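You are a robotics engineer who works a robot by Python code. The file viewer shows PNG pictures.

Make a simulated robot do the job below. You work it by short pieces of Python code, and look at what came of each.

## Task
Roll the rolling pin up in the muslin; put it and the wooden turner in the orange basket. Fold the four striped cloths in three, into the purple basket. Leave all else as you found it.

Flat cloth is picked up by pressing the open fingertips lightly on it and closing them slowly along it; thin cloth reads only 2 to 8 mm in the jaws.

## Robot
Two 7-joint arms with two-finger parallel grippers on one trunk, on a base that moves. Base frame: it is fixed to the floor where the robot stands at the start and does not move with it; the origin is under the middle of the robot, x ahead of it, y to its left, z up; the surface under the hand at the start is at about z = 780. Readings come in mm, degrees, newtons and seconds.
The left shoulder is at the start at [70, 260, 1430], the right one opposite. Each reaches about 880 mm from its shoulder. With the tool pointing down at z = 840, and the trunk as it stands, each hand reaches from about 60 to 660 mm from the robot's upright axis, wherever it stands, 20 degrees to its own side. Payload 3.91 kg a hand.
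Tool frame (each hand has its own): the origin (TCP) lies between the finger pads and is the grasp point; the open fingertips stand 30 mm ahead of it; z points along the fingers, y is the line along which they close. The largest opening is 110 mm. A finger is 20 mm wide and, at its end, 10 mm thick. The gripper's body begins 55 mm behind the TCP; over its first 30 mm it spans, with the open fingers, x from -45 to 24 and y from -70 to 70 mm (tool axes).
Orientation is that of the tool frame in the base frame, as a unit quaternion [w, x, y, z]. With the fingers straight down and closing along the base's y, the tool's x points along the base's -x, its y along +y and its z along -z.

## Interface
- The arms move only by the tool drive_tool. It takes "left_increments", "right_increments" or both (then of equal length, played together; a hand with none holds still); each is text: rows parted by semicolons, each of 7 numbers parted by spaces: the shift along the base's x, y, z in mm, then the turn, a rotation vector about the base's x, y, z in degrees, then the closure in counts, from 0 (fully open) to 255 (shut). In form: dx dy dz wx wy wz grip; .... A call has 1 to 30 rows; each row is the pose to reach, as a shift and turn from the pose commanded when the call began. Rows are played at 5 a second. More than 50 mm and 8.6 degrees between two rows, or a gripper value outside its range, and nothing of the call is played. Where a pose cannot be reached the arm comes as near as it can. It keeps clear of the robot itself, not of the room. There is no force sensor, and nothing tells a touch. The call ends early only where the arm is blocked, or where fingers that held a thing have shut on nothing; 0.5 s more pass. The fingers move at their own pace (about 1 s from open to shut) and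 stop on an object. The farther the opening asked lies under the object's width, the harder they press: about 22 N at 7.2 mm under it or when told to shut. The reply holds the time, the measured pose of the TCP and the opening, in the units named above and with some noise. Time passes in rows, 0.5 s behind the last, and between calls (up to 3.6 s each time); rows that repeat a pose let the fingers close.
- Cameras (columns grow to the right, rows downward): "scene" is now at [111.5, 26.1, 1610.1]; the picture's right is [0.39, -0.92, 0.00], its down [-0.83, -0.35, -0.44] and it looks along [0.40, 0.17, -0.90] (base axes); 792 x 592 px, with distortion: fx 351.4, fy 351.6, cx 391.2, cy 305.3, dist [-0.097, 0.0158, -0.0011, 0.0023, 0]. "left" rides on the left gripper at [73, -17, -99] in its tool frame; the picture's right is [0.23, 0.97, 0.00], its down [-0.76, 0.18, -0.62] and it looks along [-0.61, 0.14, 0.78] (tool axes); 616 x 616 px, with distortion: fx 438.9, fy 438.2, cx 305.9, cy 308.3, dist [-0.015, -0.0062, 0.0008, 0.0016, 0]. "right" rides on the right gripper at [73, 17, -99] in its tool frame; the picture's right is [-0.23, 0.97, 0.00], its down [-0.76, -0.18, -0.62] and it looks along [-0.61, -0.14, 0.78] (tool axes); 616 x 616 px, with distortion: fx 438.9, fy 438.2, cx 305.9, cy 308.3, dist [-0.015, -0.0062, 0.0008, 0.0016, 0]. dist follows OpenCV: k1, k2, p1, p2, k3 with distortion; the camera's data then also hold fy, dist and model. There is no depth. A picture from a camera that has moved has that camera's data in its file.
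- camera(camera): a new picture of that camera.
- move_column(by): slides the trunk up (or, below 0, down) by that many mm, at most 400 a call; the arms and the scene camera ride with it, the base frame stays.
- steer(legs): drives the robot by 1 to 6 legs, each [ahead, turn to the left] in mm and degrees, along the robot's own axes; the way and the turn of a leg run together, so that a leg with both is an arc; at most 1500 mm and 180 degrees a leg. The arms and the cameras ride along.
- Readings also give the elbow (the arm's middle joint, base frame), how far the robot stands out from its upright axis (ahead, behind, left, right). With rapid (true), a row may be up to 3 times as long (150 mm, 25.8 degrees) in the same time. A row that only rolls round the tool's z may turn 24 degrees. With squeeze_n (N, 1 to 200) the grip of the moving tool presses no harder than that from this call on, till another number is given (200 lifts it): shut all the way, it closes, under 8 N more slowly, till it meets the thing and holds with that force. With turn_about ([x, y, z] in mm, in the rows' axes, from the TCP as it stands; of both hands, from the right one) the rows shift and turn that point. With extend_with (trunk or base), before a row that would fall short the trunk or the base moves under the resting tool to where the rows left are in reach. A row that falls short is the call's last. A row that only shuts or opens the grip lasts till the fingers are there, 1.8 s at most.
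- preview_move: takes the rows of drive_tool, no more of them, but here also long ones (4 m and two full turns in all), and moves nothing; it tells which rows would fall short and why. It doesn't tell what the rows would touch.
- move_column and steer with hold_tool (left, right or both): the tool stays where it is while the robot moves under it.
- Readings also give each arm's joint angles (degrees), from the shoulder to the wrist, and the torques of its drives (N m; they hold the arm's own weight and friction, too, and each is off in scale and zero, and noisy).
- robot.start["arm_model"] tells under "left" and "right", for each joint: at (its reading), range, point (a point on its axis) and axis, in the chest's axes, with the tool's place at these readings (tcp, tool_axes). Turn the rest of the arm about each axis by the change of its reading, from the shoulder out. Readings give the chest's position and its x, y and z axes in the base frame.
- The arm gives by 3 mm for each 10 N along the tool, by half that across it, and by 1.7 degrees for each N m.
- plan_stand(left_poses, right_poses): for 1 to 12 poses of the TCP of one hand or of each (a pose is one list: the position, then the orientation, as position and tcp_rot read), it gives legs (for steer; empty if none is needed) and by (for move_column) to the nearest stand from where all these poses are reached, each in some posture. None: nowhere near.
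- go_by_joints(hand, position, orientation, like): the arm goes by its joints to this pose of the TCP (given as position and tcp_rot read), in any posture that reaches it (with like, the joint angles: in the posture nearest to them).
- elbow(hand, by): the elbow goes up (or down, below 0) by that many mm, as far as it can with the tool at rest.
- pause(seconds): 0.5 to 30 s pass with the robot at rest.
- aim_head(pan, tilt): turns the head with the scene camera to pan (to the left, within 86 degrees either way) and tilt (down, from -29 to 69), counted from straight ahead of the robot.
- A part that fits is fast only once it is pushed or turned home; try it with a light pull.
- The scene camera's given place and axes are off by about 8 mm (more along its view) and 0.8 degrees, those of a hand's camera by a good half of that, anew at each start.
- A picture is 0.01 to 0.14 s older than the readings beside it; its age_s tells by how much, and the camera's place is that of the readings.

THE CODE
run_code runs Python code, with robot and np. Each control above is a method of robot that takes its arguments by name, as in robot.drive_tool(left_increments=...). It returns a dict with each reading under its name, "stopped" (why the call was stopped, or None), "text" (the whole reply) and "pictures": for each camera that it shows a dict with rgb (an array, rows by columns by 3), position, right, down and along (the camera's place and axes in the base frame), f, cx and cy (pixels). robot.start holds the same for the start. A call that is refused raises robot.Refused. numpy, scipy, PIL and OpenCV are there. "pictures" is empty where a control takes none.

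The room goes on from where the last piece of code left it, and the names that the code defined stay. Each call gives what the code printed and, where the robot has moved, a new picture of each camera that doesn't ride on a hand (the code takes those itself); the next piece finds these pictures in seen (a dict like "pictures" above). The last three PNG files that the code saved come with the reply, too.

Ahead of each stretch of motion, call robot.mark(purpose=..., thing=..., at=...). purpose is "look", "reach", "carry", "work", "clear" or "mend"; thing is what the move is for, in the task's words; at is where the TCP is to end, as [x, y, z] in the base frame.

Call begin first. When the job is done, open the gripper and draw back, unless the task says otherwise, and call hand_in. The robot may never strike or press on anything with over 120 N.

Request:
begin()

```text
The code runs in /workdir/runs/start0.
t: 0.0
left_position: [537.4, 323.0, 927.2]
left_tcp_rot: [0.0, 0.0, 1.0, 0.0]
left_opening: 110.0
left_joint angles: [20.4, 2.7, 7.2, 80.9, -0.1, -101.4, -7.6]
left_joint torques: [22.51, 2.17, 1.02, 5.81, 0.0, 0.11, -0.16]
left_elbow: [230.0, 282.0, 1087.0]
right_position: [523.7, -116.0, 962.8]
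right_tcp_rot: [-0.001, 0.001, 1.0, 0.0]
right_opening: 110.0
right_joint angles: [21.1, -6.8, -15.6, 85.0, -1.9, -107.3, 18.9]
right_joint torques: [14.81, -3.41, -0.05, 7.41, 0.27, 0.08, 0.21]
right_elbow: [233.0, -207.0, 1091.0]
trunk travel left (down, up): [-940.0, 0.0]
robot x, y, heading: [1.7, -3.8, -0.0]
stands out: [580.0, 280.0, 390.0, 320.0]
chest position: [0.2, 0.1, 1429.9]
chest axes: [[1.0, 0.0, -0.0002], [0.0, 1.0, -0.0001], [0.0002, 0.0001, 1.0]]
head pan, tilt: [23.0, 64.0]
at 0 s; pictures: scene
```

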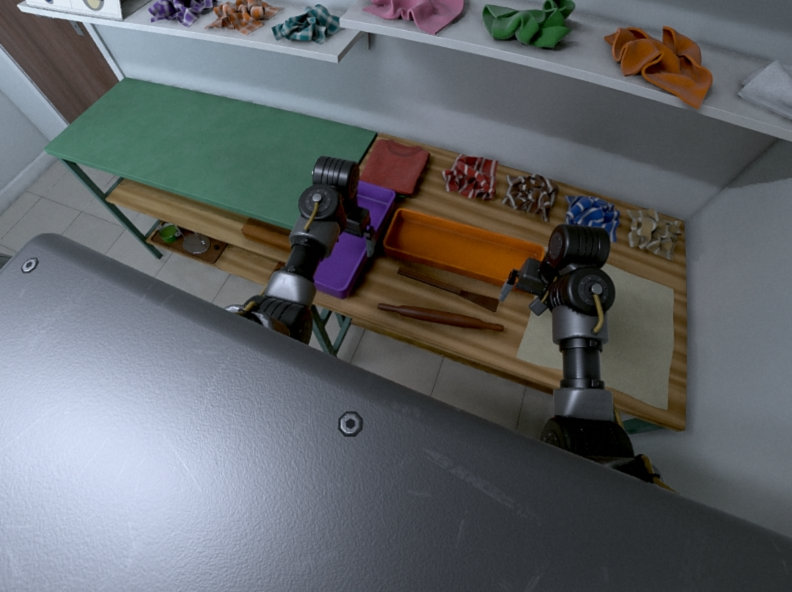

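```python
import numpy as np, cv2, json
from PIL import Image
print(robot.start.keys())
print(robot.start['text'])
print(json.dumps(robot.start['arm_model']))
def save(pic,name,scale=1,crop=None):
    im=pic['rgb'] if isinstance(pic,dict) else pic
    if crop: im=im[crop[1]:crop[3],crop[0]:crop[2]]
    if scale!=1: im=cv2.resize(np.ascontiguousarray(im),None,fx=scale,fy=scale,interpolation=cv2.INTER_CUBIC)
    Image.fromarray(im).save(name)
s=robot.camera(camera='scene')['pictures']['scene']
print({k:v for k,v in s.items() if k!='rgb'})
l=robot.camera(camera='left')['pictures']['left']
r=robot.camera(camera='right')['pictures']['right']
print({k:v for k,v in l.items() if k!='rgb'})
save(s,'s.png',3,(290,110,730,450)); save(l,'l.png',1.5); save(r,'r.png',1.5)
```

```text
dict_keys(['stopped', 'text', 't', 'left_position', 'left_tcp_rot', 'left_opening', 'left_joint angles', 'left_joint torques', 'left_elbow', 'right_position', 'right_tcp_rot', 'right_opening', 'right_joint angles', 'right_joint torques', 'right_elbow', 'trunk travel left (down, up)', 'robot x, y, heading', 'stands out', 'chest position', 'chest axes', 'head pan, tilt', 'pictures', 'arm_model'])
t: 0.0
left_position: [537.4, 323.0, 927.2]
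left_tcp_rot: [0.0, 0.0, 1.0, 0.0]
left_opening: 110.0
left_joint angles: [20.4, 2.7, 7.2, 80.9, -0.1, -101.4, -7.6]
left_joint torques: [22.51, 2.17, 1.02, 5.81, 0.0, 0.11, -0.16]
left_elbow: [230.0, 282.0, 1087.0]
right_position: [523.7, -116.0, 962.8]
right_tcp_rot: [-0.001, 0.001, 1.0, 0.0]
right_opening: 110.0
right_joint angles: [21.1, -6.8, -15.6, 85.0, -1.9, -107.3, 18.9]
right_joint torques: [14.81, -3.41, -0.05, 7.41, 0.27, 0.08, 0.21]
right_elbow: [233.0, -207.0, 1091.0]
trunk travel left (down, up): [-940.0, 0.0]
robot x, y, heading: [1.7, -3.8, -0.0]
stands out: [580.0, 280.0, 390.0, 320.0]
chest position: [0.2, 0.1, 1429.9]
chest axes: [[1.0, 0.0, -0.0002], [0.0, 1.0, -0.0001], [0.0002, 0.0001, 1.0]]
head pan, tilt: [23.0, 64.0]
{"left": {"at": [20.39, 2.66, 7.23, 80.85, -0.13, -101.43, -7.58], "range": [[-66.0, 170.0], [-23.0, 147.0], [-147.0, 147.0], [2.0, 144.0], [-84.0, 84.0], [-115.0, 115.0], [-172.0, 172.0]], "point": [[69.8, 187.7, 0.1], [69.8, 260.0, 0.1], [109.3, 265.3, -106.2], [230.3, 281.5, -343.3], [461.8, 312.8, -327.7], [537.1, 322.9, -312.4], [537.1, 322.8, -367.4]], "axis": [[0.0, -1.0, -0.0001], [0.9373, 0.0, 0.3485], [-0.3482, -0.0465, 0.9363], [0.134, -0.991, 0.0006], [-0.1962, -0.0259, 0.9802], [0.1318, -0.9913, 0.0002], [0.0001, 0.0002, 1.0]], "slides": [false, false, false, false, false, false, false], "tcp": [537.1, 322.8, -502.4], "tool_axes": [[-1.0, 0.0002, 0.0001], [0.0002, 1.0, -0.0002], [-0.0001, -0.0002, -1.0]]}, "right": {"at": [21.1, -6.84, -15.56, 85.04, -1.89, -107.28, 18.85], "range": [[-66.0, 170.0], [-23.0, 147.0], [-147.0, 147.0], [2.0, 144.0], [-84.0, 84.0], [-115.0, 115.0], [-172.0, 172.0]], "point": [[69.8, -187.9, 0.1], [69.8, -260.3, 0.1], [110.4, -246.7, -105.1], [232.6, -206.9, -338.7], [453.6, -140.0, -299.8],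 [523.7, -116.2, -276.9], [523.6, -116.1, -331.9]], "axis": [[0.0, -1.0, -0.0001], [-0.9329, 0.0, -0.3601], [0.3576, 0.1192, -0.9262], [0.2916, -0.9565, -0.0105], [0.2795, 0.0957, -0.9553], [0.3215, -0.9469, -0.0008], [-0.0018, 0.0002, -1.0]], "slides": [false, false, false, false, false, false, false], "tcp": [523.4, -116.1, -466.9], "tool_axes": [[-1.0, 0.0016, 0.0018], [0.0016, 1.0, 0.0002], [-0.0018, 0.0002, -1.0]]}}
{'position': array([ 111.5,   26.1, 1610.1]), 'right': array([ 0.39  , -0.9208,  0.    ]), 'down': array([-0.8274, -0.3505, -0.4388]), 'along': array([ 0.4041,  0.1711, -0.8986]), 'f': 351.4, 'cx': 391.2, 'cy': 305.3, 'fy': 351.6, 'dist': array([-0.097 ,  0.0158, -0.0011,  0.0023,  0.    ]), 'model': 'radial', 'age_s': 0.039}
{'position': array([ 464.5,  306.5, 1026.1]), 'right': array([-2.273e-01,  9.738e-01, -5.000e-04]), 'down': array([0.7627, 0.1784, 0.6216]), 'along': array([ 0.6054,  0.1409, -0.7834]), 'f': 438.9, 'cx': 305.9, 'cy': 308.3, 'fy': 438.2, 'dist': array([-0.015 , -0.0062,  0.0008,  0.0016,  0.    ]), 'model': 'radial', 'age_s': 0.017}
at 0 s; pictures: s.png, l.png, r.png
```

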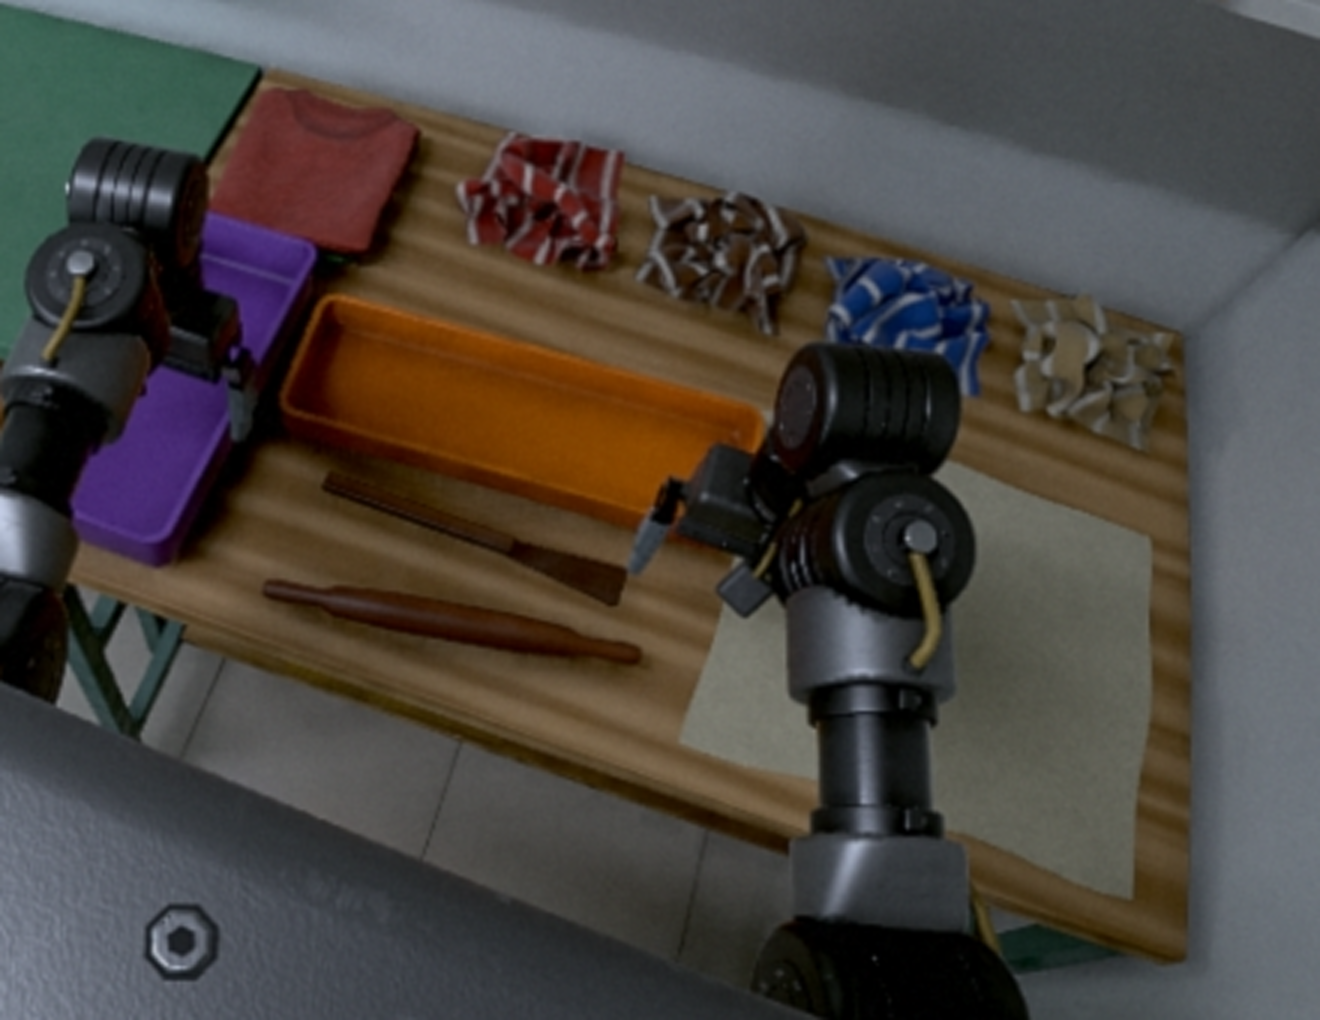

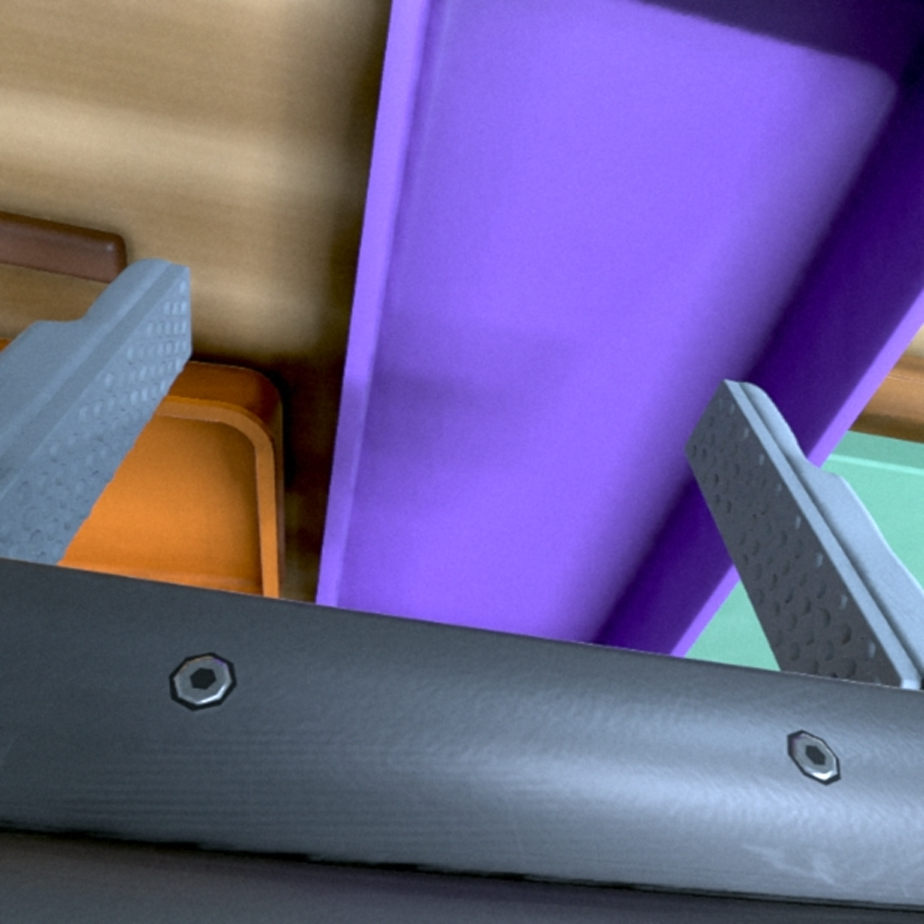

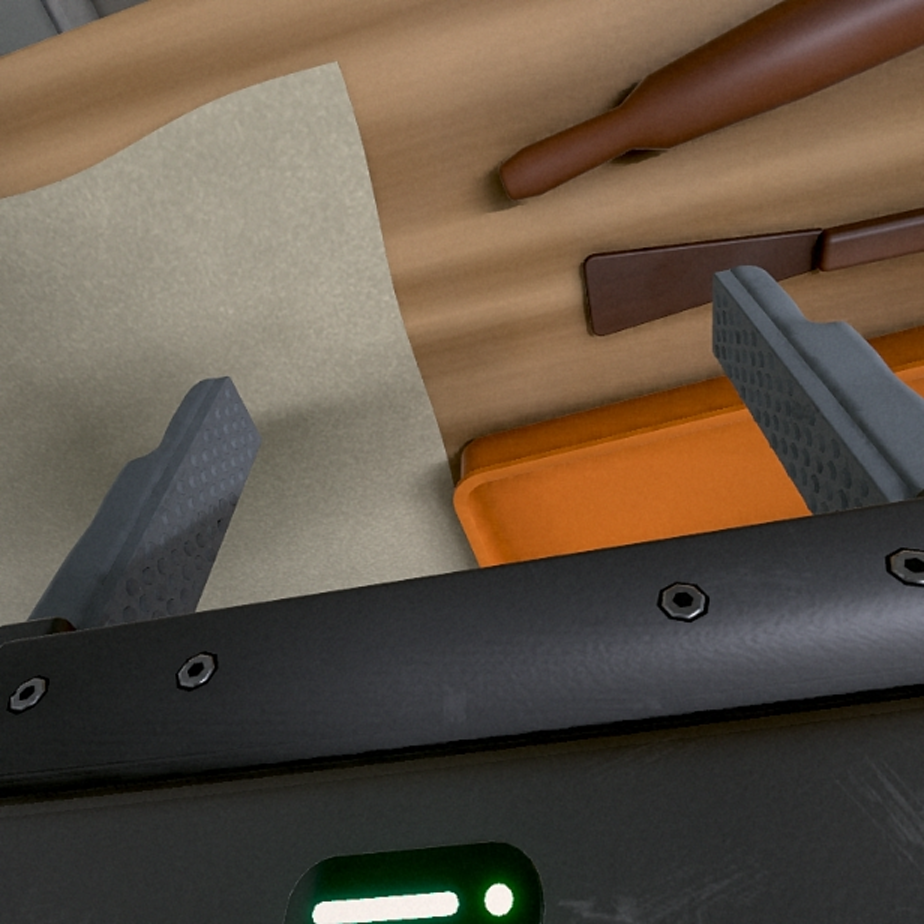

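```python
def K_of(p): return np.array([[p['f'],0,p['cx']],[0,p.get('fy',p['f']),p['cy']],[0,0,1.]])
def Rm(p):
    R=np.array([p['right'],p['down'],p['along']],float)
    u,_,vt=np.linalg.svd(R); return u@vt
def proj(p,P):
    P=np.asarray(P,float).reshape(-1,3)
    c=(P-p['position'])@Rm(p).T
    x=c[:,0]/c[:,2]; y=c[:,1]/c[:,2]
    k1,k2,p1,p2,k3=p['dist']; r2=x*x+y*y
    rad=1+k1*r2+k2*r2*r2+k3*r2**3
    xd=x*rad+2*p1*x*y+p2*(r2+2*x*x); yd=y*rad+p1*(r2+2*y*y)+2*p2*x*y
    uv=np.c_[p['f']*xd+p['cx'],p['fy']*yd+p['cy']]
    uv[(c[:,2]<=1)|(r2>3.5)]=-1e4
    return uv
def ray(p,uv):
    uv=np.asarray(uv,float).reshape(-1,1,2)
    n=cv2.undistortPointsIter(uv,K_of(p),np.array(p['dist'],float),None,None,(cv2.TERM_CRITERIA_COUNT|cv2.TERM_CRITERIA_EPS,100,1e-9)).reshape(-1,2)
    d=np.c_[n,np.ones(len(n))]@Rm(p)
    return d/np.linalg.norm(d,axis=1,keepdims=True)
def onz(p,uv,z=780):
    d=ray(p,uv); t=(z-p['position'][2])/d[:,2]
    return p['position']+d*t[:,None]
def tri(*obs):
    A=np.zeros((3,3));b=np.zeros(3)
    L=[]
    for p,uv in obs:
        d=ray(p,uv)[0]; M=np.eye(3)-np.outer(d,d); A+=M; b+=M@p['position']; L.append((M,p['position']))
    X=np.linalg.solve(A,b)
    return X.round(1),[round(float(np.linalg.norm(M@(X-o))),1) for M,o in L]
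def ortho(p,xr,yr,z=780,res=1.0,grid=50,name=None,gain=1.0,marks=None):
    # top of picture = +x, left = +y
    xs=np.arange(xr[1],xr[0],-1/res); ys=np.arange(yr[1],yr[0],-1/res)
    X,Y=np.meshgrid(xs,ys,indexing='ij')
    uv=proj(p,np.c_[X.ravel(),Y.ravel(),np.full(X.size,z)]).reshape(X.shape+(2,)).astype(np.float32)
    im=cv2.remap(np.ascontiguousarray(p['rgb']),uv[...,0],uv[...,1],cv2.INTER_CUBIC)
    if gain!=1: im=np.clip(im.astype(float)*gain,0,255).astype(np.uint8)
    if grid:
        ov=im.copy()
        for x in range(int(np.ceil(xr[0]/grid))*grid,int(xr[1])+1,grid):
            v=int(round((xr[1]-x)*res)); cv2.line(ov,(0,v),(im.shape[1],v),(255,255,255),1)
        for y in range(int(np.ceil(yr[0]/grid))*grid,int(yr[1])+1,grid):
            u=int(round((yr[1]-y)*res)); cv2.line(ov,(u,0),(u,im.shape[0]),(255,255,255),1)
        im=cv2.addWeighted(ov,0.22,im,0.78,0)
        for x in range(int(np.ceil(xr[0]/grid))*grid,int(xr[1])+1,grid):
            v=int(round((xr[1]-x)*res)); cv2.putText(im,str(x),(2,v-2),cv2.FONT_HERSHEY_SIMPLEX,0.42,(0,255,255),1,cv2.LINE_AA)
        for y in range(int(np.ceil(yr[0]/grid))*grid,int(yr[1])+1,grid):
            u=int(round((yr[1]-y)*res)); cv2.putText(im,str(y),(u+1,12),cv2.FONT_HERSHEY_SIMPLEX,0.4,(255,255,0),1,cv2.LINE_AA)
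    if marks is not None:
        for m in marks:
            cv2.circle(im,(int(round((yr[1]-m[1])*res)),int(round((xr[1]-m[0])*res))),4,(0,255,0),1,cv2.LINE_AA)
    if name: Image.fromarray(im).save(name)
    return im
def avgpic(cam,n=4):
    ps=[robot.camera(camera=cam)['pictures'][cam] for _ in range(n)]
    p=dict(ps[-1]); p['rgb']=np.mean([q['rgb'].astype(float) for q in ps],0).round().astype(np.uint8)
    for k in ('position','right','down','along'): p[k]=np.mean([q[k] for q in ps],0)
    return p
s0=avgpic('scene',6); l0=l; r0=r
ortho(s0,(250,1050),(-650,650),780,1.2,name='o.png',gain=1.5)
ortho(s0,(250,1100),(350,1900),780,1.0,name='o2.png',gain=1.3,grid=100)
save(s0,'sh.png',5,(130,0,380,70))
```

```text
at 0 s; pictures: o.png, o2.png, sh.png
```

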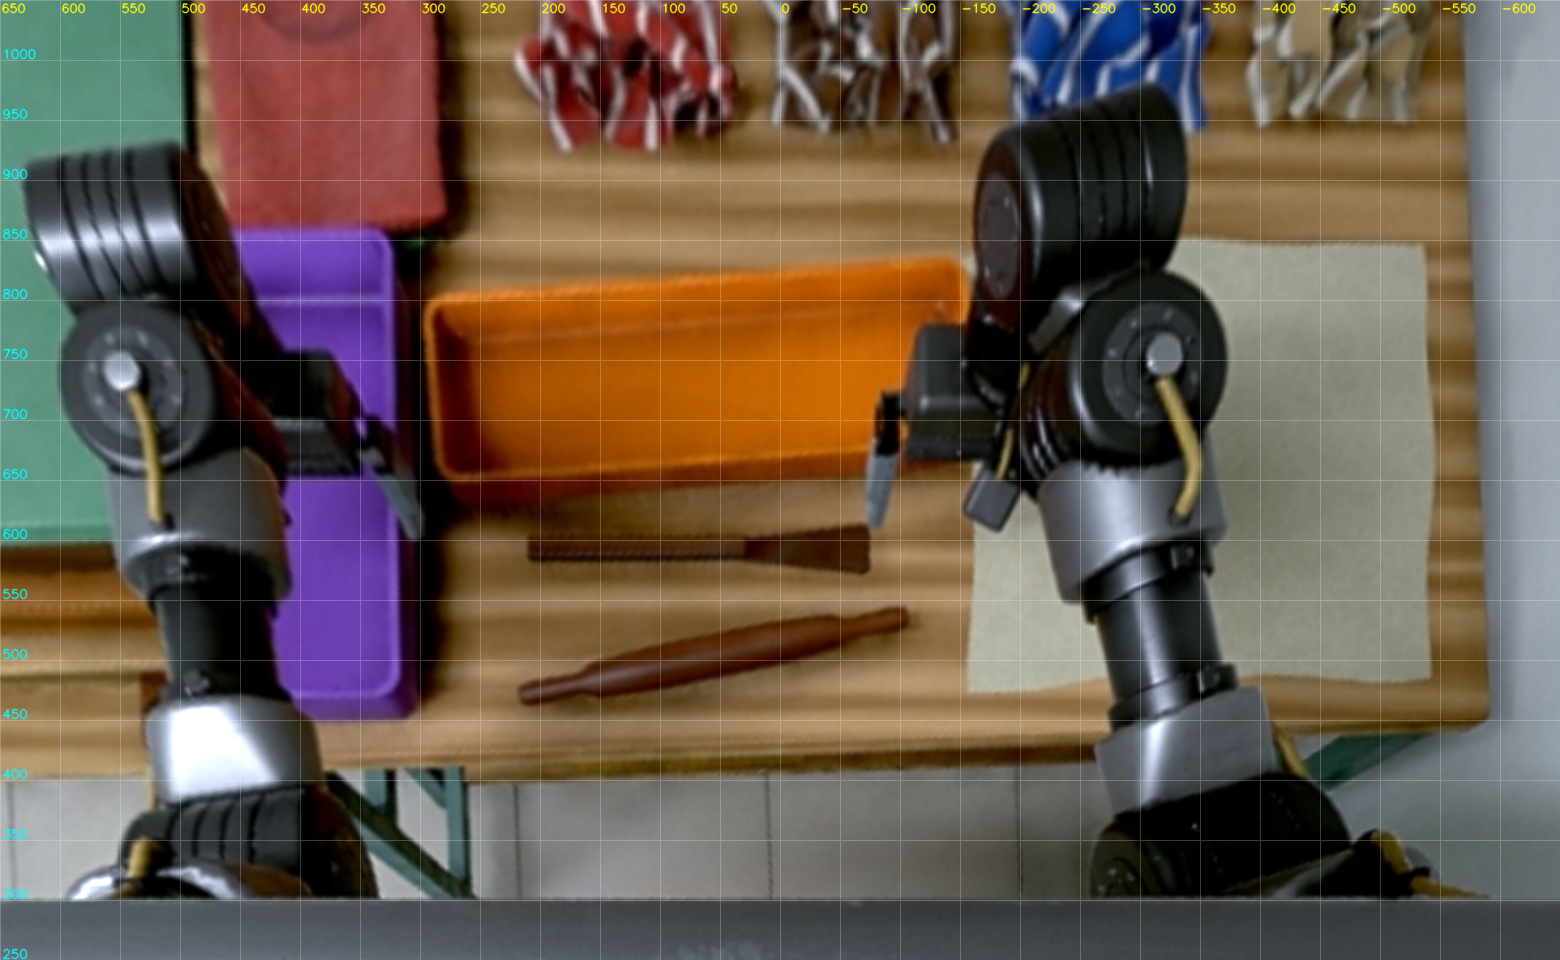

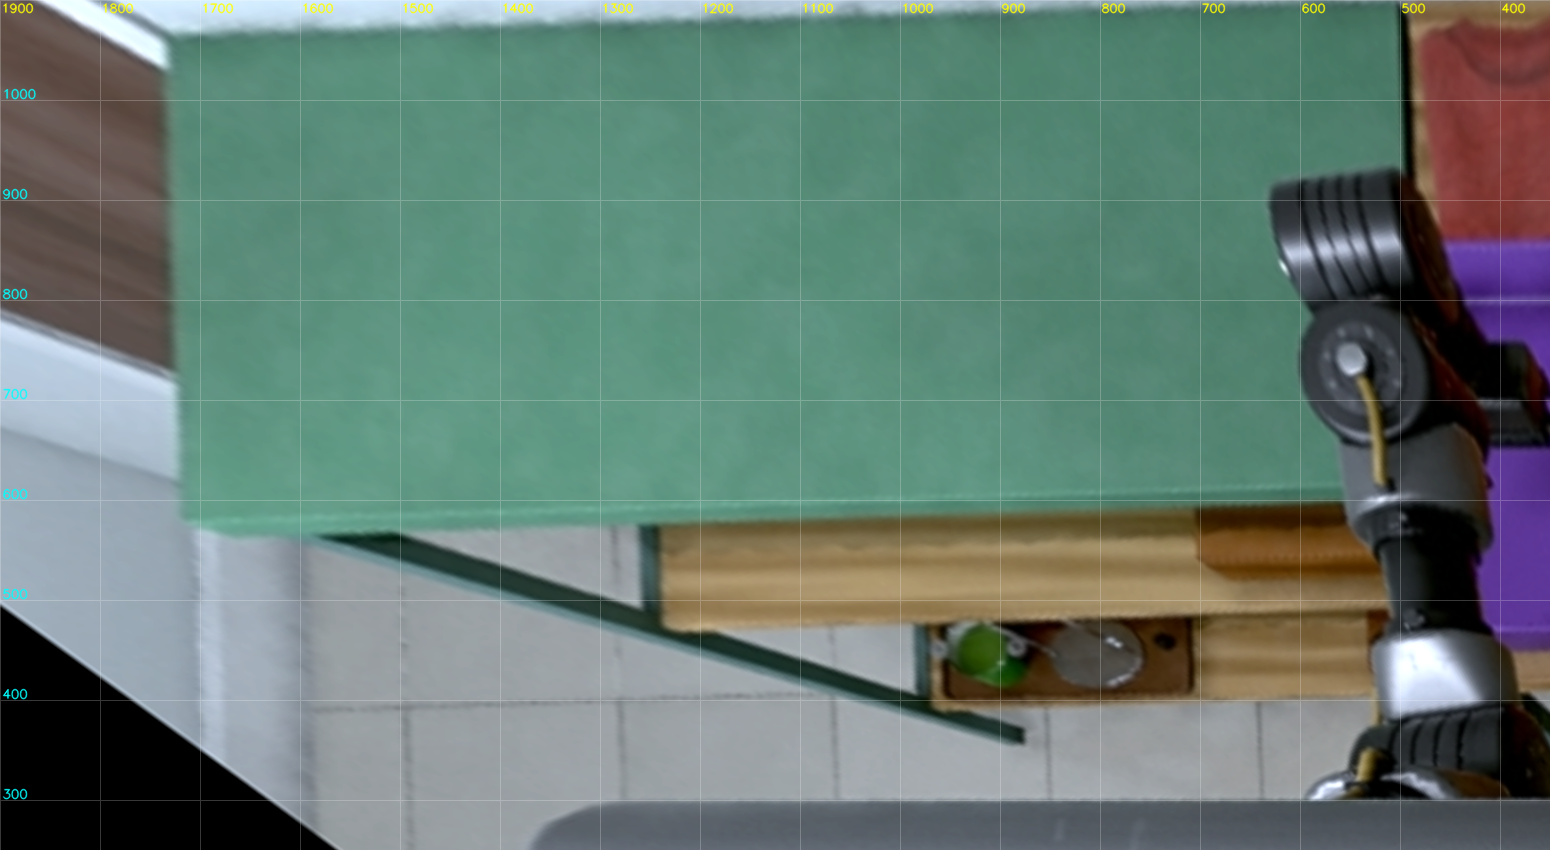

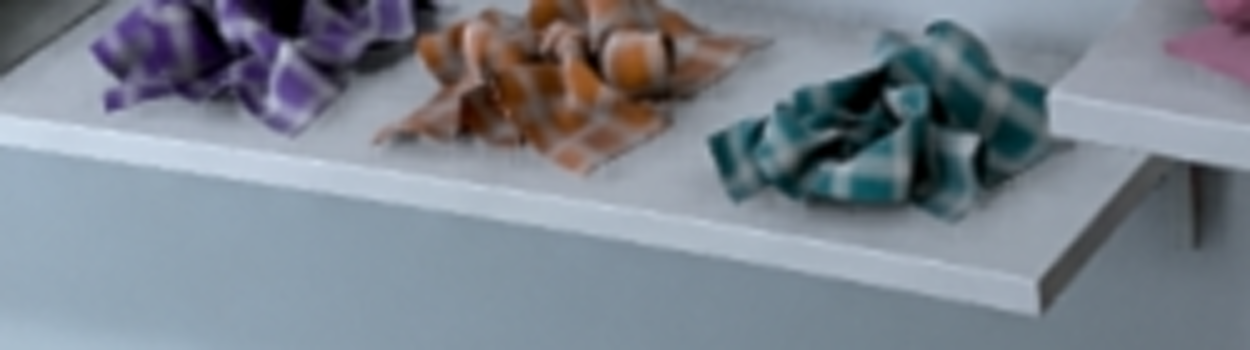

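```python
def S3(u,v): return ((u+.5)/3-.5+290,(v+.5)/3-.5+110)
def H(u,v,k=1.5): return ((u+.5)/k-.5,(v+.5)/k-.5)
print('muslin corner',tri((s0,S3(681,741)),(r0,H(337,62))), onz(r0,H(337,62)), onz(s0,S3(681,741)))
print('pin end R',tri((s0,S3(641,656)),(r0,H(503,180))))
print('turner corner',tri((s0,S3(617,605)),(r0,H(587,256))))
print('turner handle end',tri((s0,S3(325,483)),(l0,H(122,248))))
print('turner neck',tri((s0,S3(512,546)),(r0,H(822,248))))
print('orange rim corner nearleft',tri((s0,S3(283,404)),(l0,H(262,420))))
ortho(r0,(350,750),(-350,150),780,2.4,name='o.png')
ortho(l0,(450,900),(100,600),780,2.0,name='o2.png')
ortho(s0,(850,1200),(-620,320),795,1.6,name='o3.png',gain=1.6,grid=100)
import os; print(os.cpu_count())
```

```text
muslin corner (array([ 472.1, -153.3,  787.7]), [2.9, 2.9]) [[ 472.91462446 -151.80886003  780.        ]] [[ 475.38939579 -157.93673839  780.        ]]
pin end R (array([ 518. , -100.3,  816.5]), [0.6, 0.6])
turner corner (array([558.9, -71.9, 806. ]), [1.6, 1.6])
turner handle end (array([579.4, 205.8, 792.4]), [3.1, 3.1])
turner neck (array([587.8,  28.5, 786.1]), [3.0, 3.0])
orange rim corner nearleft (array([625.4, 265.9, 820.2]), [4.0, 4.0])
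2
at 0 s; pictures: o.png, o2.png, o3.png
```

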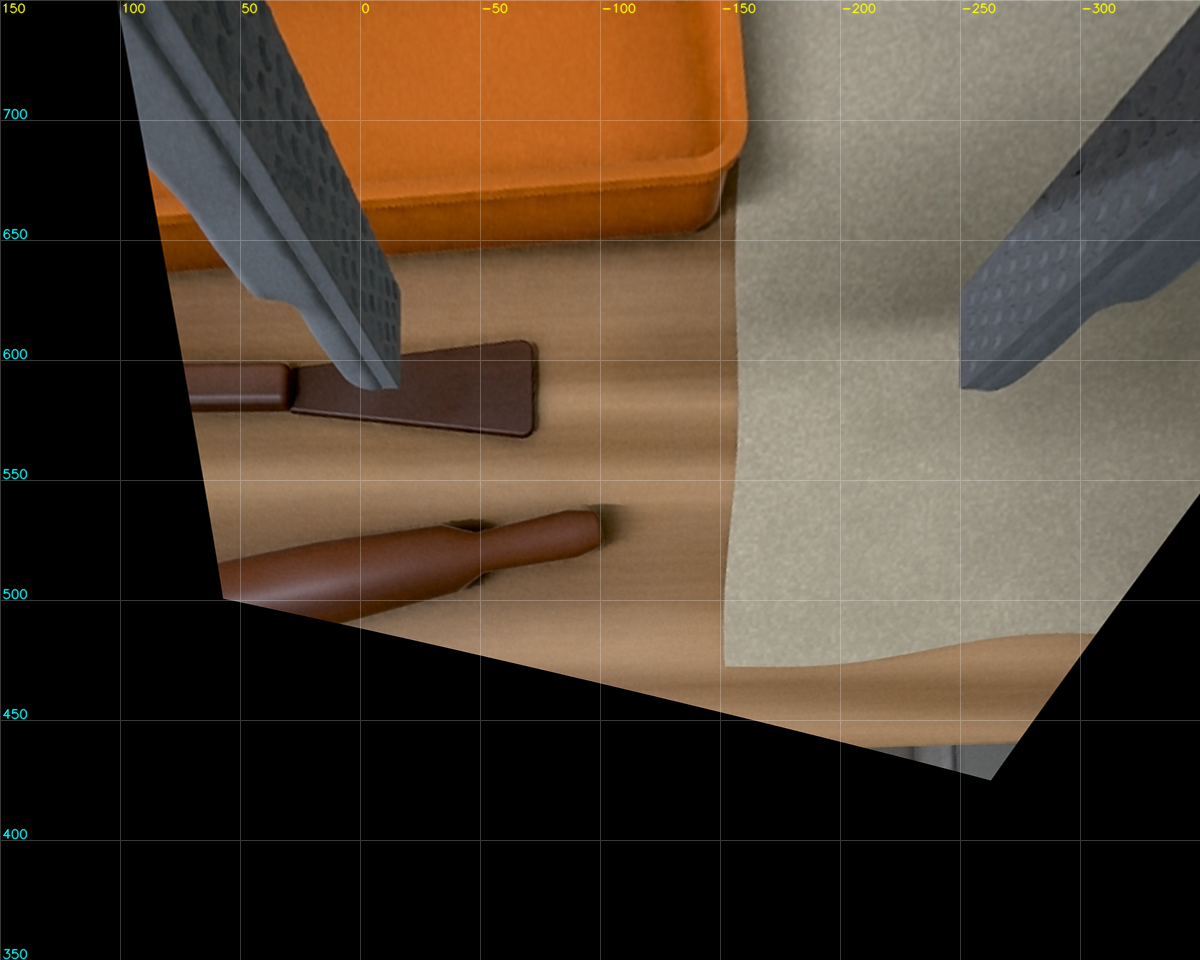

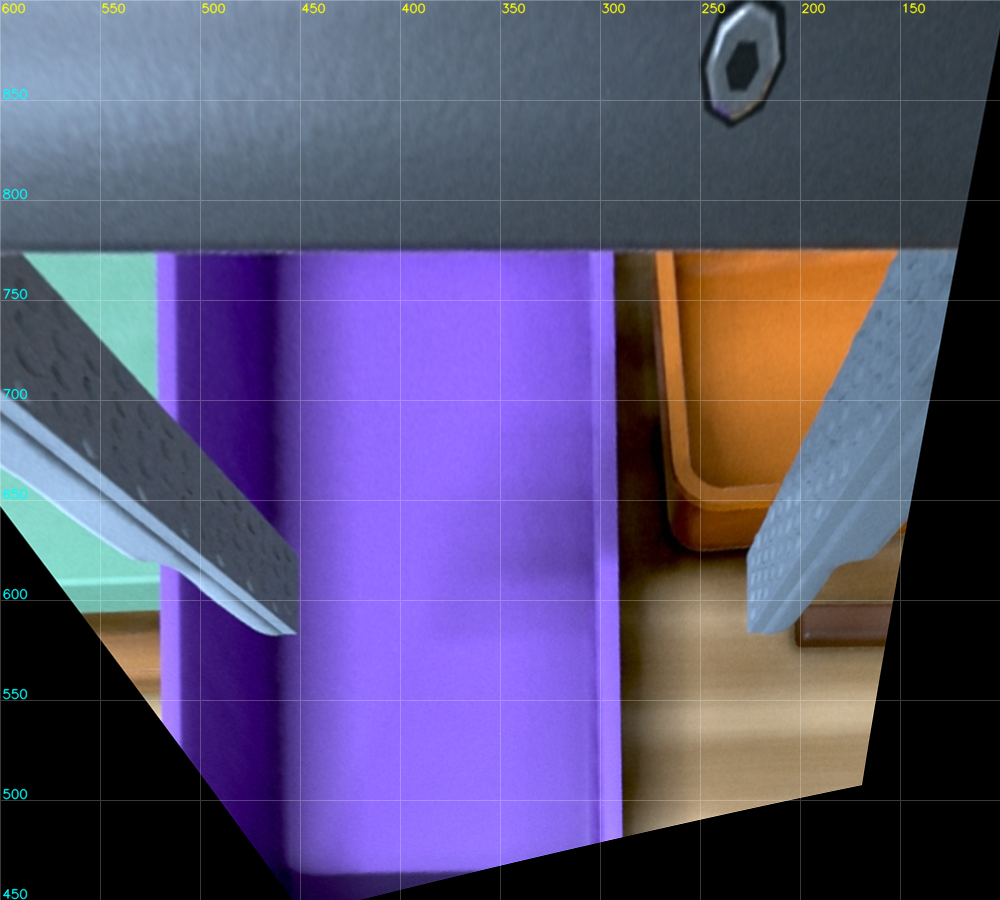

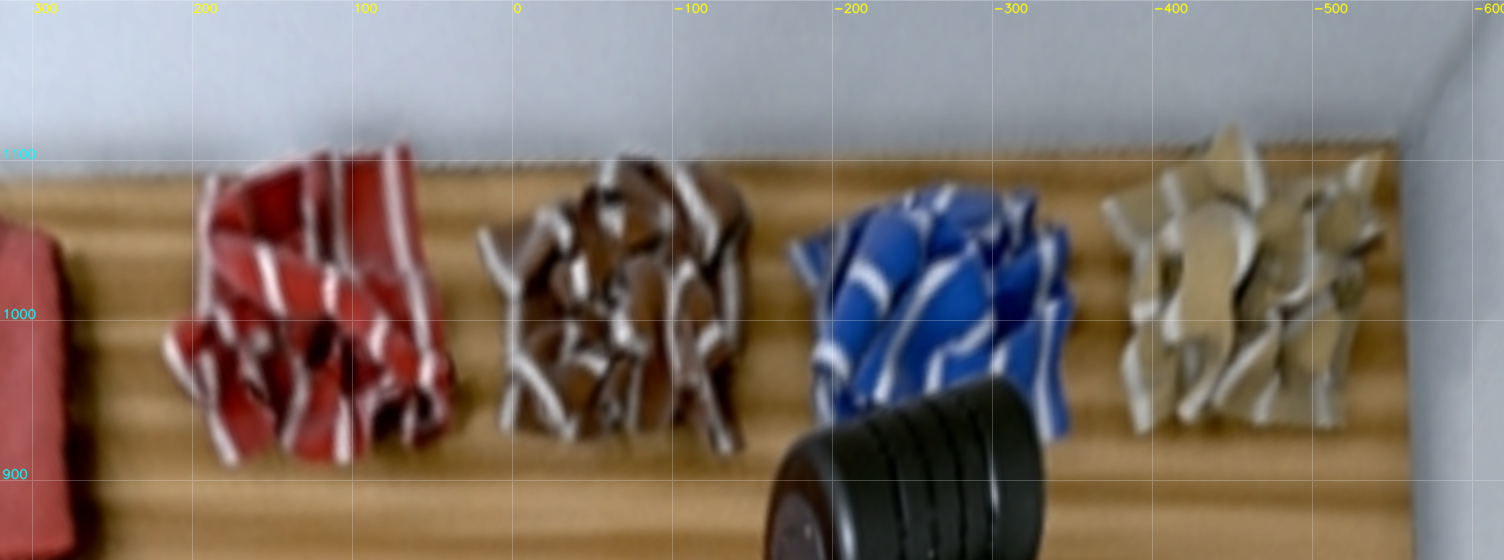

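```python
from scipy.spatial.transform import Rotation as Ro, Slerp
from scipy.optimize import least_squares
def q2R(q): return Ro.from_quat([q[1],q[2],q[3],q[0]])
def R2q(R):
    q=R.as_quat(); return [float(q[3]),float(q[0]),float(q[1]),float(q[2])]
DOWN=q2R([0,0,1,0])
def ori(roll=0,tilt=0,az=0):
    # roll: turn of the straight-down tool about base z; then lean the fingers by tilt toward azimuth az
    a=np.radians(az); ax=np.array([np.sin(a),-np.cos(a),0])
    return Ro.from_rotvec(ax*np.radians(tilt))*Ro.from_euler('z',roll,degrees=True)*DOWN
def pose(p,R): return [float(v) for v in p]+R2q(R)
print(ori(0,30,0).apply([0,0,1]))
for x in (700,800,850,900,950,1000,1050):
    try:
        r=robot.plan_stand(left_poses=[pose([x,260,810],ori())],right_poses=[pose([x,-260,810],ori())])
        print(x,r['text'])
    except Exception as e: print(x,e)
r=robot.plan_stand(left_poses=[pose([490,-200,810],ori()),pose([820,-250,810],ori(0,30))],right_poses=[pose([490,-490,810],ori()),pose([820,-450,810],ori(0,30))])
print(r['text'])
# shelf: intersect with wall plane
def onplane(p,uv,n,d):
    dr=ray(p,uv); t=(d-p['position']@n)/(dr@n); return p['position']+dr*t[:,None]
save(s0,'sh.png',3,(320,0,792,200))
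print(onplane(s0,[(369,33),(369,50),(710,45),(780,62)],np.array([1,0.03,0]),1112))
```

```text
[ 0.5        0.        -0.8660254]
700 legs: [[150.0, 0.0]]
by: -200.0
800 legs: [[300.0, 0.0]]
by: -100.0
850 legs: [[300.0, 0.0]]
by: -200.0
900 legs: [[300.0, 0.0]]
by: -300.0
950 legs: [[300.0, 0.0]]
by: -400.0
1000 legs: None
by: None
1050 legs: None
by: None
legs: [[0.0, -18.4], [237.2, 0.0], [0.0, 3.4]]
by: -400.0
[[1096.61381607  512.87279765 1107.7931995 ]
 [1096.54116811  515.29439636 1060.37106617]
 [1120.87386074 -295.795358   1249.56726481]
 [1125.24941341 -441.64711368 1250.83420372]]
at 0 s; pictures: scene, sh.png
```

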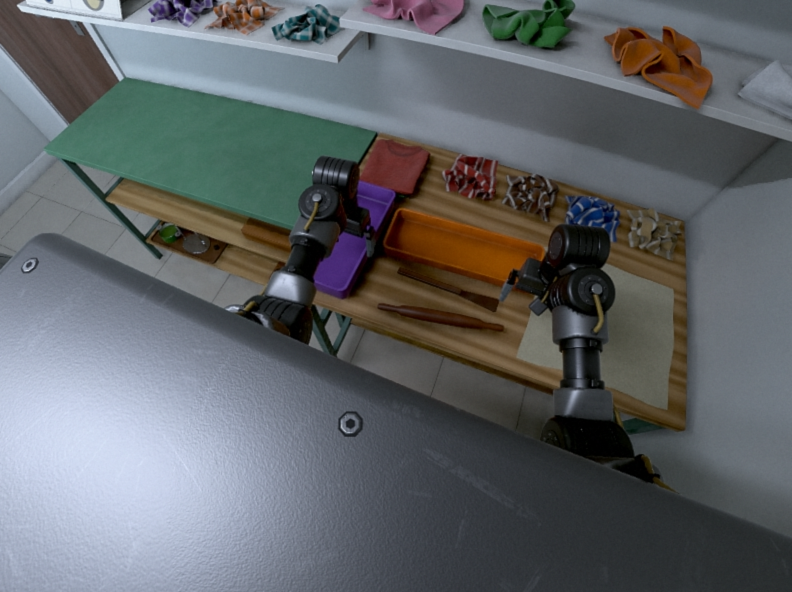

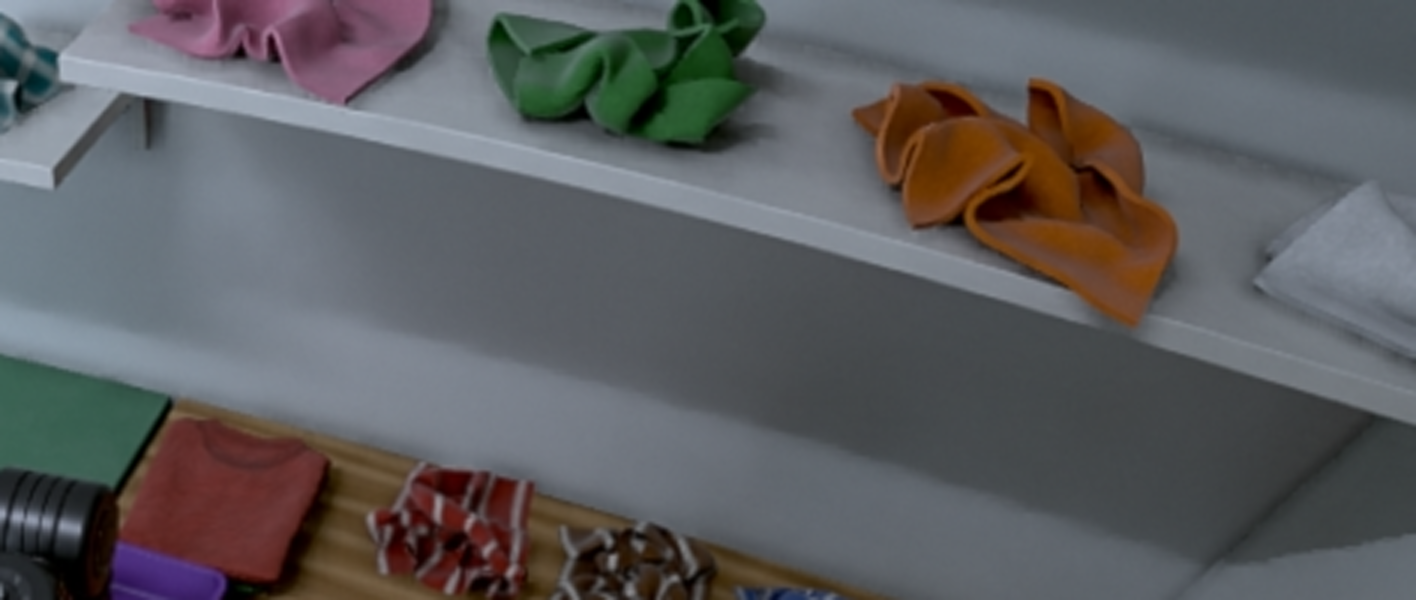

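```python
def ps(L=None,R=None):
    kw={}
    if L: kw['left_poses']=L
    if R: kw['right_poses']=R
    try: r=robot.plan_stand(**kw); return r['legs'],r['by']
    except Exception as e: return str(e)
print('right far', [ (y,ps(R=[pose([0,y,1000],ori())])) for y in (-900,-1000,-1100,-1200,-1300,-1500)])
print('left far', [ (y,ps(L=[pose([0,y,1000],ori())])) for y in (900,1000,1100,1200,1300,1500,2000)])
print('ahead', [ (x,ps(L=[pose([x,0,810],ori())])) for x in (900,1000,1050,1100,1150,1200,1300)])
print('green', [ (x,ps(L=[pose([x,1000,810],ori())])) for x in (700,900,1000,1100,1200)])
AM=robot.start['arm_model']
def fk(hand,q):
    m=AM[hand]; R=np.eye(3); t=np.zeros(3); pts=[]
    for i in range(7):
        a=np.array(m['axis'][i]); a=a/np.linalg.norm(a); p=np.array(m['point'][i])
        pts.append(R@p+t)
        Ri=Ro.from_rotvec(a*np.radians(q[i]-m['at'][i])).as_matrix()
        t=t+R@(p-Ri@p); R=R@Ri
    return R@np.array(m['tcp'])+t, R@np.array(m['tool_axes']).T, np.array(pts)
def to_chest(base,cz,p,R):
    Rb=Ro.from_euler('z',base[2],degrees=True)
    return Rb.inv().apply(np.array(p,float)-[base[0],base[1],cz]), Rb.inv()*R
def ik(hand,base,cz,p,R,q0=None,w=0.02):
    m=AM[hand]; lo=np.array(m['range'])[:,0]+2; hi=np.array(m['range'])[:,1]-2
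    pc,Rc=to_chest(base,cz,p,R)
    q0=np.clip(np.array(m['at'] if q0 is None else q0,float),lo+.1,hi-.1)
    def f(q):
        P,Rr,_=fk(hand,q)
        return np.r_[P-pc,np.degrees((Ro.from_matrix(Rr)*Rc.inv()).as_rotvec())*5,w*(q-q0)]
    s=least_squares(f,q0,bounds=(lo,hi))
    P,Rr,pts=fk(hand,s.x); Rb=Ro.from_euler('z',base[2],degrees=True)
    pts=Rb.apply(pts)+[base[0],base[1],cz]
    return s.x.round(0),round(float(np.linalg.norm(s.fun[:6])),1),pts[3].round(0),pts[5].round(0)
for base in ((130,-120,-10),(130,-200,-5),(230,-100,-15)):
  for cz in (1230,1130):
    print(base,cz)
    for h,p,R in (('left',[490,-200,810],ori()),('left',[840,-250,810],ori(0,30)),('right',[490,-490,810],ori()),('right',[840,-450,810],ori(0,30))):
        print('  ',h,p,*ik(h,base,cz,p,R))
```

```text
right far [(-900, ([[0.0, -45.0], [212.1, 0.0], [0.0, 45.0]], -100.0)), (-1000, ([[0.0, -45.0], [318.2, 0.0], [0.0, 30.0]], -200.0)), (-1100, ([[0.0, -45.0], [318.2, 0.0], [0.0, 30.0]], -200.0)), (-1200, (None, None)), (-1300, (None, None)), (-1500, (None, None))]
left far [(900, ([[0.0, -90.0], [-150.0, 0.0], [0.0, 90.0]], 0.0)), (1000, ([[0.0, -90.0], [-225.0, 0.0], [0.0, 90.0]], -100.0)), (1100, ([[0.0, -90.0], [-375.0, 0.0], [0.0, 90.0]], 0.0)), (1200, ([[0.0, -90.0], [-450.0, 0.0], [0.0, 90.0]], 0.0)), (1300, ([[0.0, -90.0], [-525.0, 0.0], [0.0, 90.0]], -100.0)), (1500, ([[0.0, -90.0], [-750.0, 0.0], [0.0, 90.0]], 0.0)), (2000, ([[0.0, -86.4], [-1202.3, 0.0], [0.0, 86.4]], -100.0))]
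ahead [(900, ([[0.0, -14.0], [309.2, 0.0], [0.0, -1.0]], -200.0)), (1000, ([[0.0, -14.0], [309.2, 0.0], [0.0, -16.0]], -300.0)), (1050, ([[300.0, 0.0], [0.0, -60.0]], -200.0)), (1100, ([[0.0, -14.0], [309.2, 0.0], [0.0, -46.0]], -300.0)), (1150, ([[0.0, -14.0], [309.2, 0.0], [0.0, -46.0]], -400.0)), (1200, ([[0.0, -14.0], [309.2, 0.0], [0.0, -46.0]], -400.0)), (1300, (None, None))]
green [(700, ([[0.0, 76.0], [618.5, 0.0], [0.0, -76.0]], -200.0)), (900, ([[0.0, 68.2], [807.8, 0.0], [0.0, -68.2]], -300.0)), (1000, ([[0.0, 68.2], [807.8, 0.0], [0.0, -98.2]], -300.0)), (1100, ([[0.0, 70.0], [877.9, 0.0], [0.0, -130.0]], -400.0)), (1200, (None, None))]
(130, -120, -10) 1230
   left [490, -200, 810] [   9.   -8.  -42.  105.   -0. -113.   53.] 28.9 [310.  36. 867.] [ 486. -194.  979.]
   left [840, -250, 810] [ 51. -21. -30.  31.  21. -61.  25.] 0.0 [ 502.  -71. 1031.] [ 745. -250.  975.]
   right [490, -490, 810] [   3.    0.    7.  115.   -0. -113.  -17.] 37.3 [ 201. -403.  854.] [ 476. -486.  973.]
   right [840, -450, 810] [ 44.  -1.  -4.  51. -11. -65.   6.] 0.0 [ 436. -429.  979.] [ 745. -450.  975.]
(130, -120, -10) 1130
   left [490, -200, 810] [  10.   -9.  -42.  114.   -0. -113.   53.] 97.3 [314.  32. 769.] [ 475. -180.  929.]
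   left [840, -250, 810] [ 52. -17. -35.  51.  23. -81.  24.] 0.0 [516. -51. 931.] [ 745. -250.  975.]
   right [490, -490, 810] [   3.    0.    7.  126.    0. -113.  -17.] 105.6 [ 200. -402.  754.] [ 450. -478.  922.]
   right [840, -450, 810] [ 46.  -3.   1.  65. -12. -81.   4.] 0.0 [ 448. -420.  892.] [ 745. -450.  975.]
(130, -200, -5) 1230
   left [490, -200, 810] [   4.   -4.  -38.  112.   -0. -113.   43.] 35.4 [272.   6. 857.] [ 481. -192.  975.]
   left [840, -250, 810] [ 45. -17. -29.  44.  23. -65.  16.] 0.0 [481. -95. 995.] [ 745. -250.  975.]
   right [490, -490, 810] [  -3.    0.   -0.  122.   -0. -113.   -5.] 39.3 [ 186. -466.  851.] [ 472. -489.  972.]
   right [840, -450, 810] [ 38.  -1.  -9.  62.  -7. -70.  11.] 0.0 [ 436. -475.  953.] [ 745. -450.  975.]
(130, -200, -5) 1130
   left [490, -200, 810] [   5.   -4.  -38.  122.   -0. -113.   43.] 103.8 [272.   5. 757.] [ 463. -175.  923.]
   left [840, -250, 810] [ 48. -13. -34.  60.  20. -84.  20.] 0.0 [502. -74. 907.] [ 745. -250.  975.]
   right [490, -490, 810] [  -1.  -21.   23.  135.  -31. -113.   -6.] 106.7 [ 210. -344.  772.] [ 431. -484.  924.]
   right [840, -450, 810] [ 42.  -3.  -5.  74.  -8. -85.   9.] 0.0 [ 453. -467.  870.] [ 745. -450.  975.]
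(230, -100, -15) 1230
   left [490, -200, 810] [   2.   -3.  -54.  115.   -0. -113.   69.] 36.8 [384.  82. 854.] [ 485. -187.  974.]
   left [840, -250, 810] [ 37.  -8. -51.  68.  35. -84.  30.] 0.0 [576.  -3. 945.] [ 745. -250.  975.]
   right [490, -490, 810] [  -8.   -1.   10.  126.    0. -113.  -25.] 39.0 [ 212. -361.  851.] [ 471. -481.  973.]
   right [840, -450, 810] [ 30.  -4.  -1.  76. -16. -76.   3.] 0.0 [ 445. -402.  919.] [ 745. -450.  975.]
(230, -100, -15) 1130
   left [490, -200, 810] [   2.   -3.  -54.  125.   -0. -113.   69.] 105.2 [383.  83. 754.] [ 476. -162.  922.]
   left [840, -250, 810] [  43.   -5.  -49.   81.   17. -100.   45.] 0.0 [614.  10. 872.] [ 745. -250.  975.]
   right [490, -490, 810] [  33.   52.  -86.  142.   82. -113.  -10.] 86.0 [ 294. -676.  915.] [ 442. -468.  940.]
   right [840, -450, 810] [ 35.  -8.   3.  87. -13. -92.  -3.] 0.0 [ 474. -384.  840.] [ 745. -450.  975.]
at 0 s; pictures: scene
```

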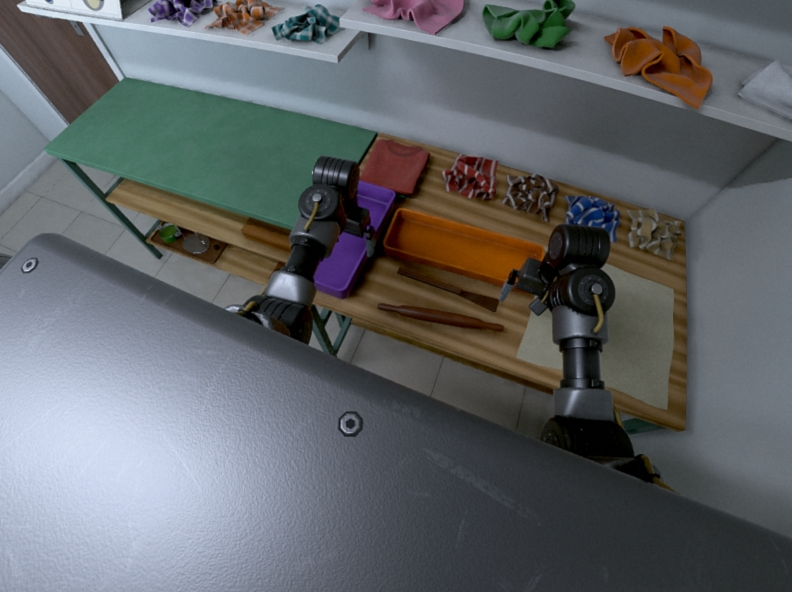

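```python
st0=robot.start
def toolpts(p,R,pts): return np.array(p)+R.apply(np.array(pts,float))
def draw(pic,P,k=1.5,col=(255,0,0),im=None):
    if im is None: im=cv2.resize(np.ascontiguousarray(pic['rgb']),None,fx=k,fy=k,interpolation=cv2.INTER_CUBIC)
    for u,v in proj(pic,P):
        cv2.circle(im,(int(round((u+.5)*k-.5)),int(round((v+.5)*k-.5))),3,col,1,cv2.LINE_AA)
    return im
tips=[[sx*10,sy*55,z] for sx in (-1,1) for sy in (-1,1) for z in (30,0,-30)]
ims=[]
for h,p in (('left',l0),('right',r0)):
    P=toolpts(st0[h+'_position'],q2R(st0[h+'_tcp_rot']),tips)
    im=draw(p,P,2.5); ims.append(im[550:1250])
    print(h,proj(p,P)[::3].round(1))
Image.fromarray(np.vstack(ims)).save('f.png')
print(onz(r0,[H(503,180),H(650,112),H(860,28)],799))
print(onz(s0,[S3(641,656),S3(263,589),S3(450,621)],799))
ortho(s0,(420,680),(-180,300),799,3,name='o.png',gain=1.6)
```

```text
left [[137.3 237.2]
 [444.3 297.1]
 [137.1 181.2]
 [468.8 251.5]]
right [[169.1 296.7]
 [476.4 237.1]
 [144.9 251.2]
 [476.8 180.9]]
[[523.21058898 -99.85237746 799.        ]
 [512.08947201 -43.98854301 799.        ]
 [501.4851404   26.81986239 799.        ]]
[[ 526.6234168  -103.61423598  799.        ]
 [ 460.50734102  212.5572373   799.        ]
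 [ 494.58827688   55.09204079  799.        ]]
at 0 s; pictures: f.png, o.png
```

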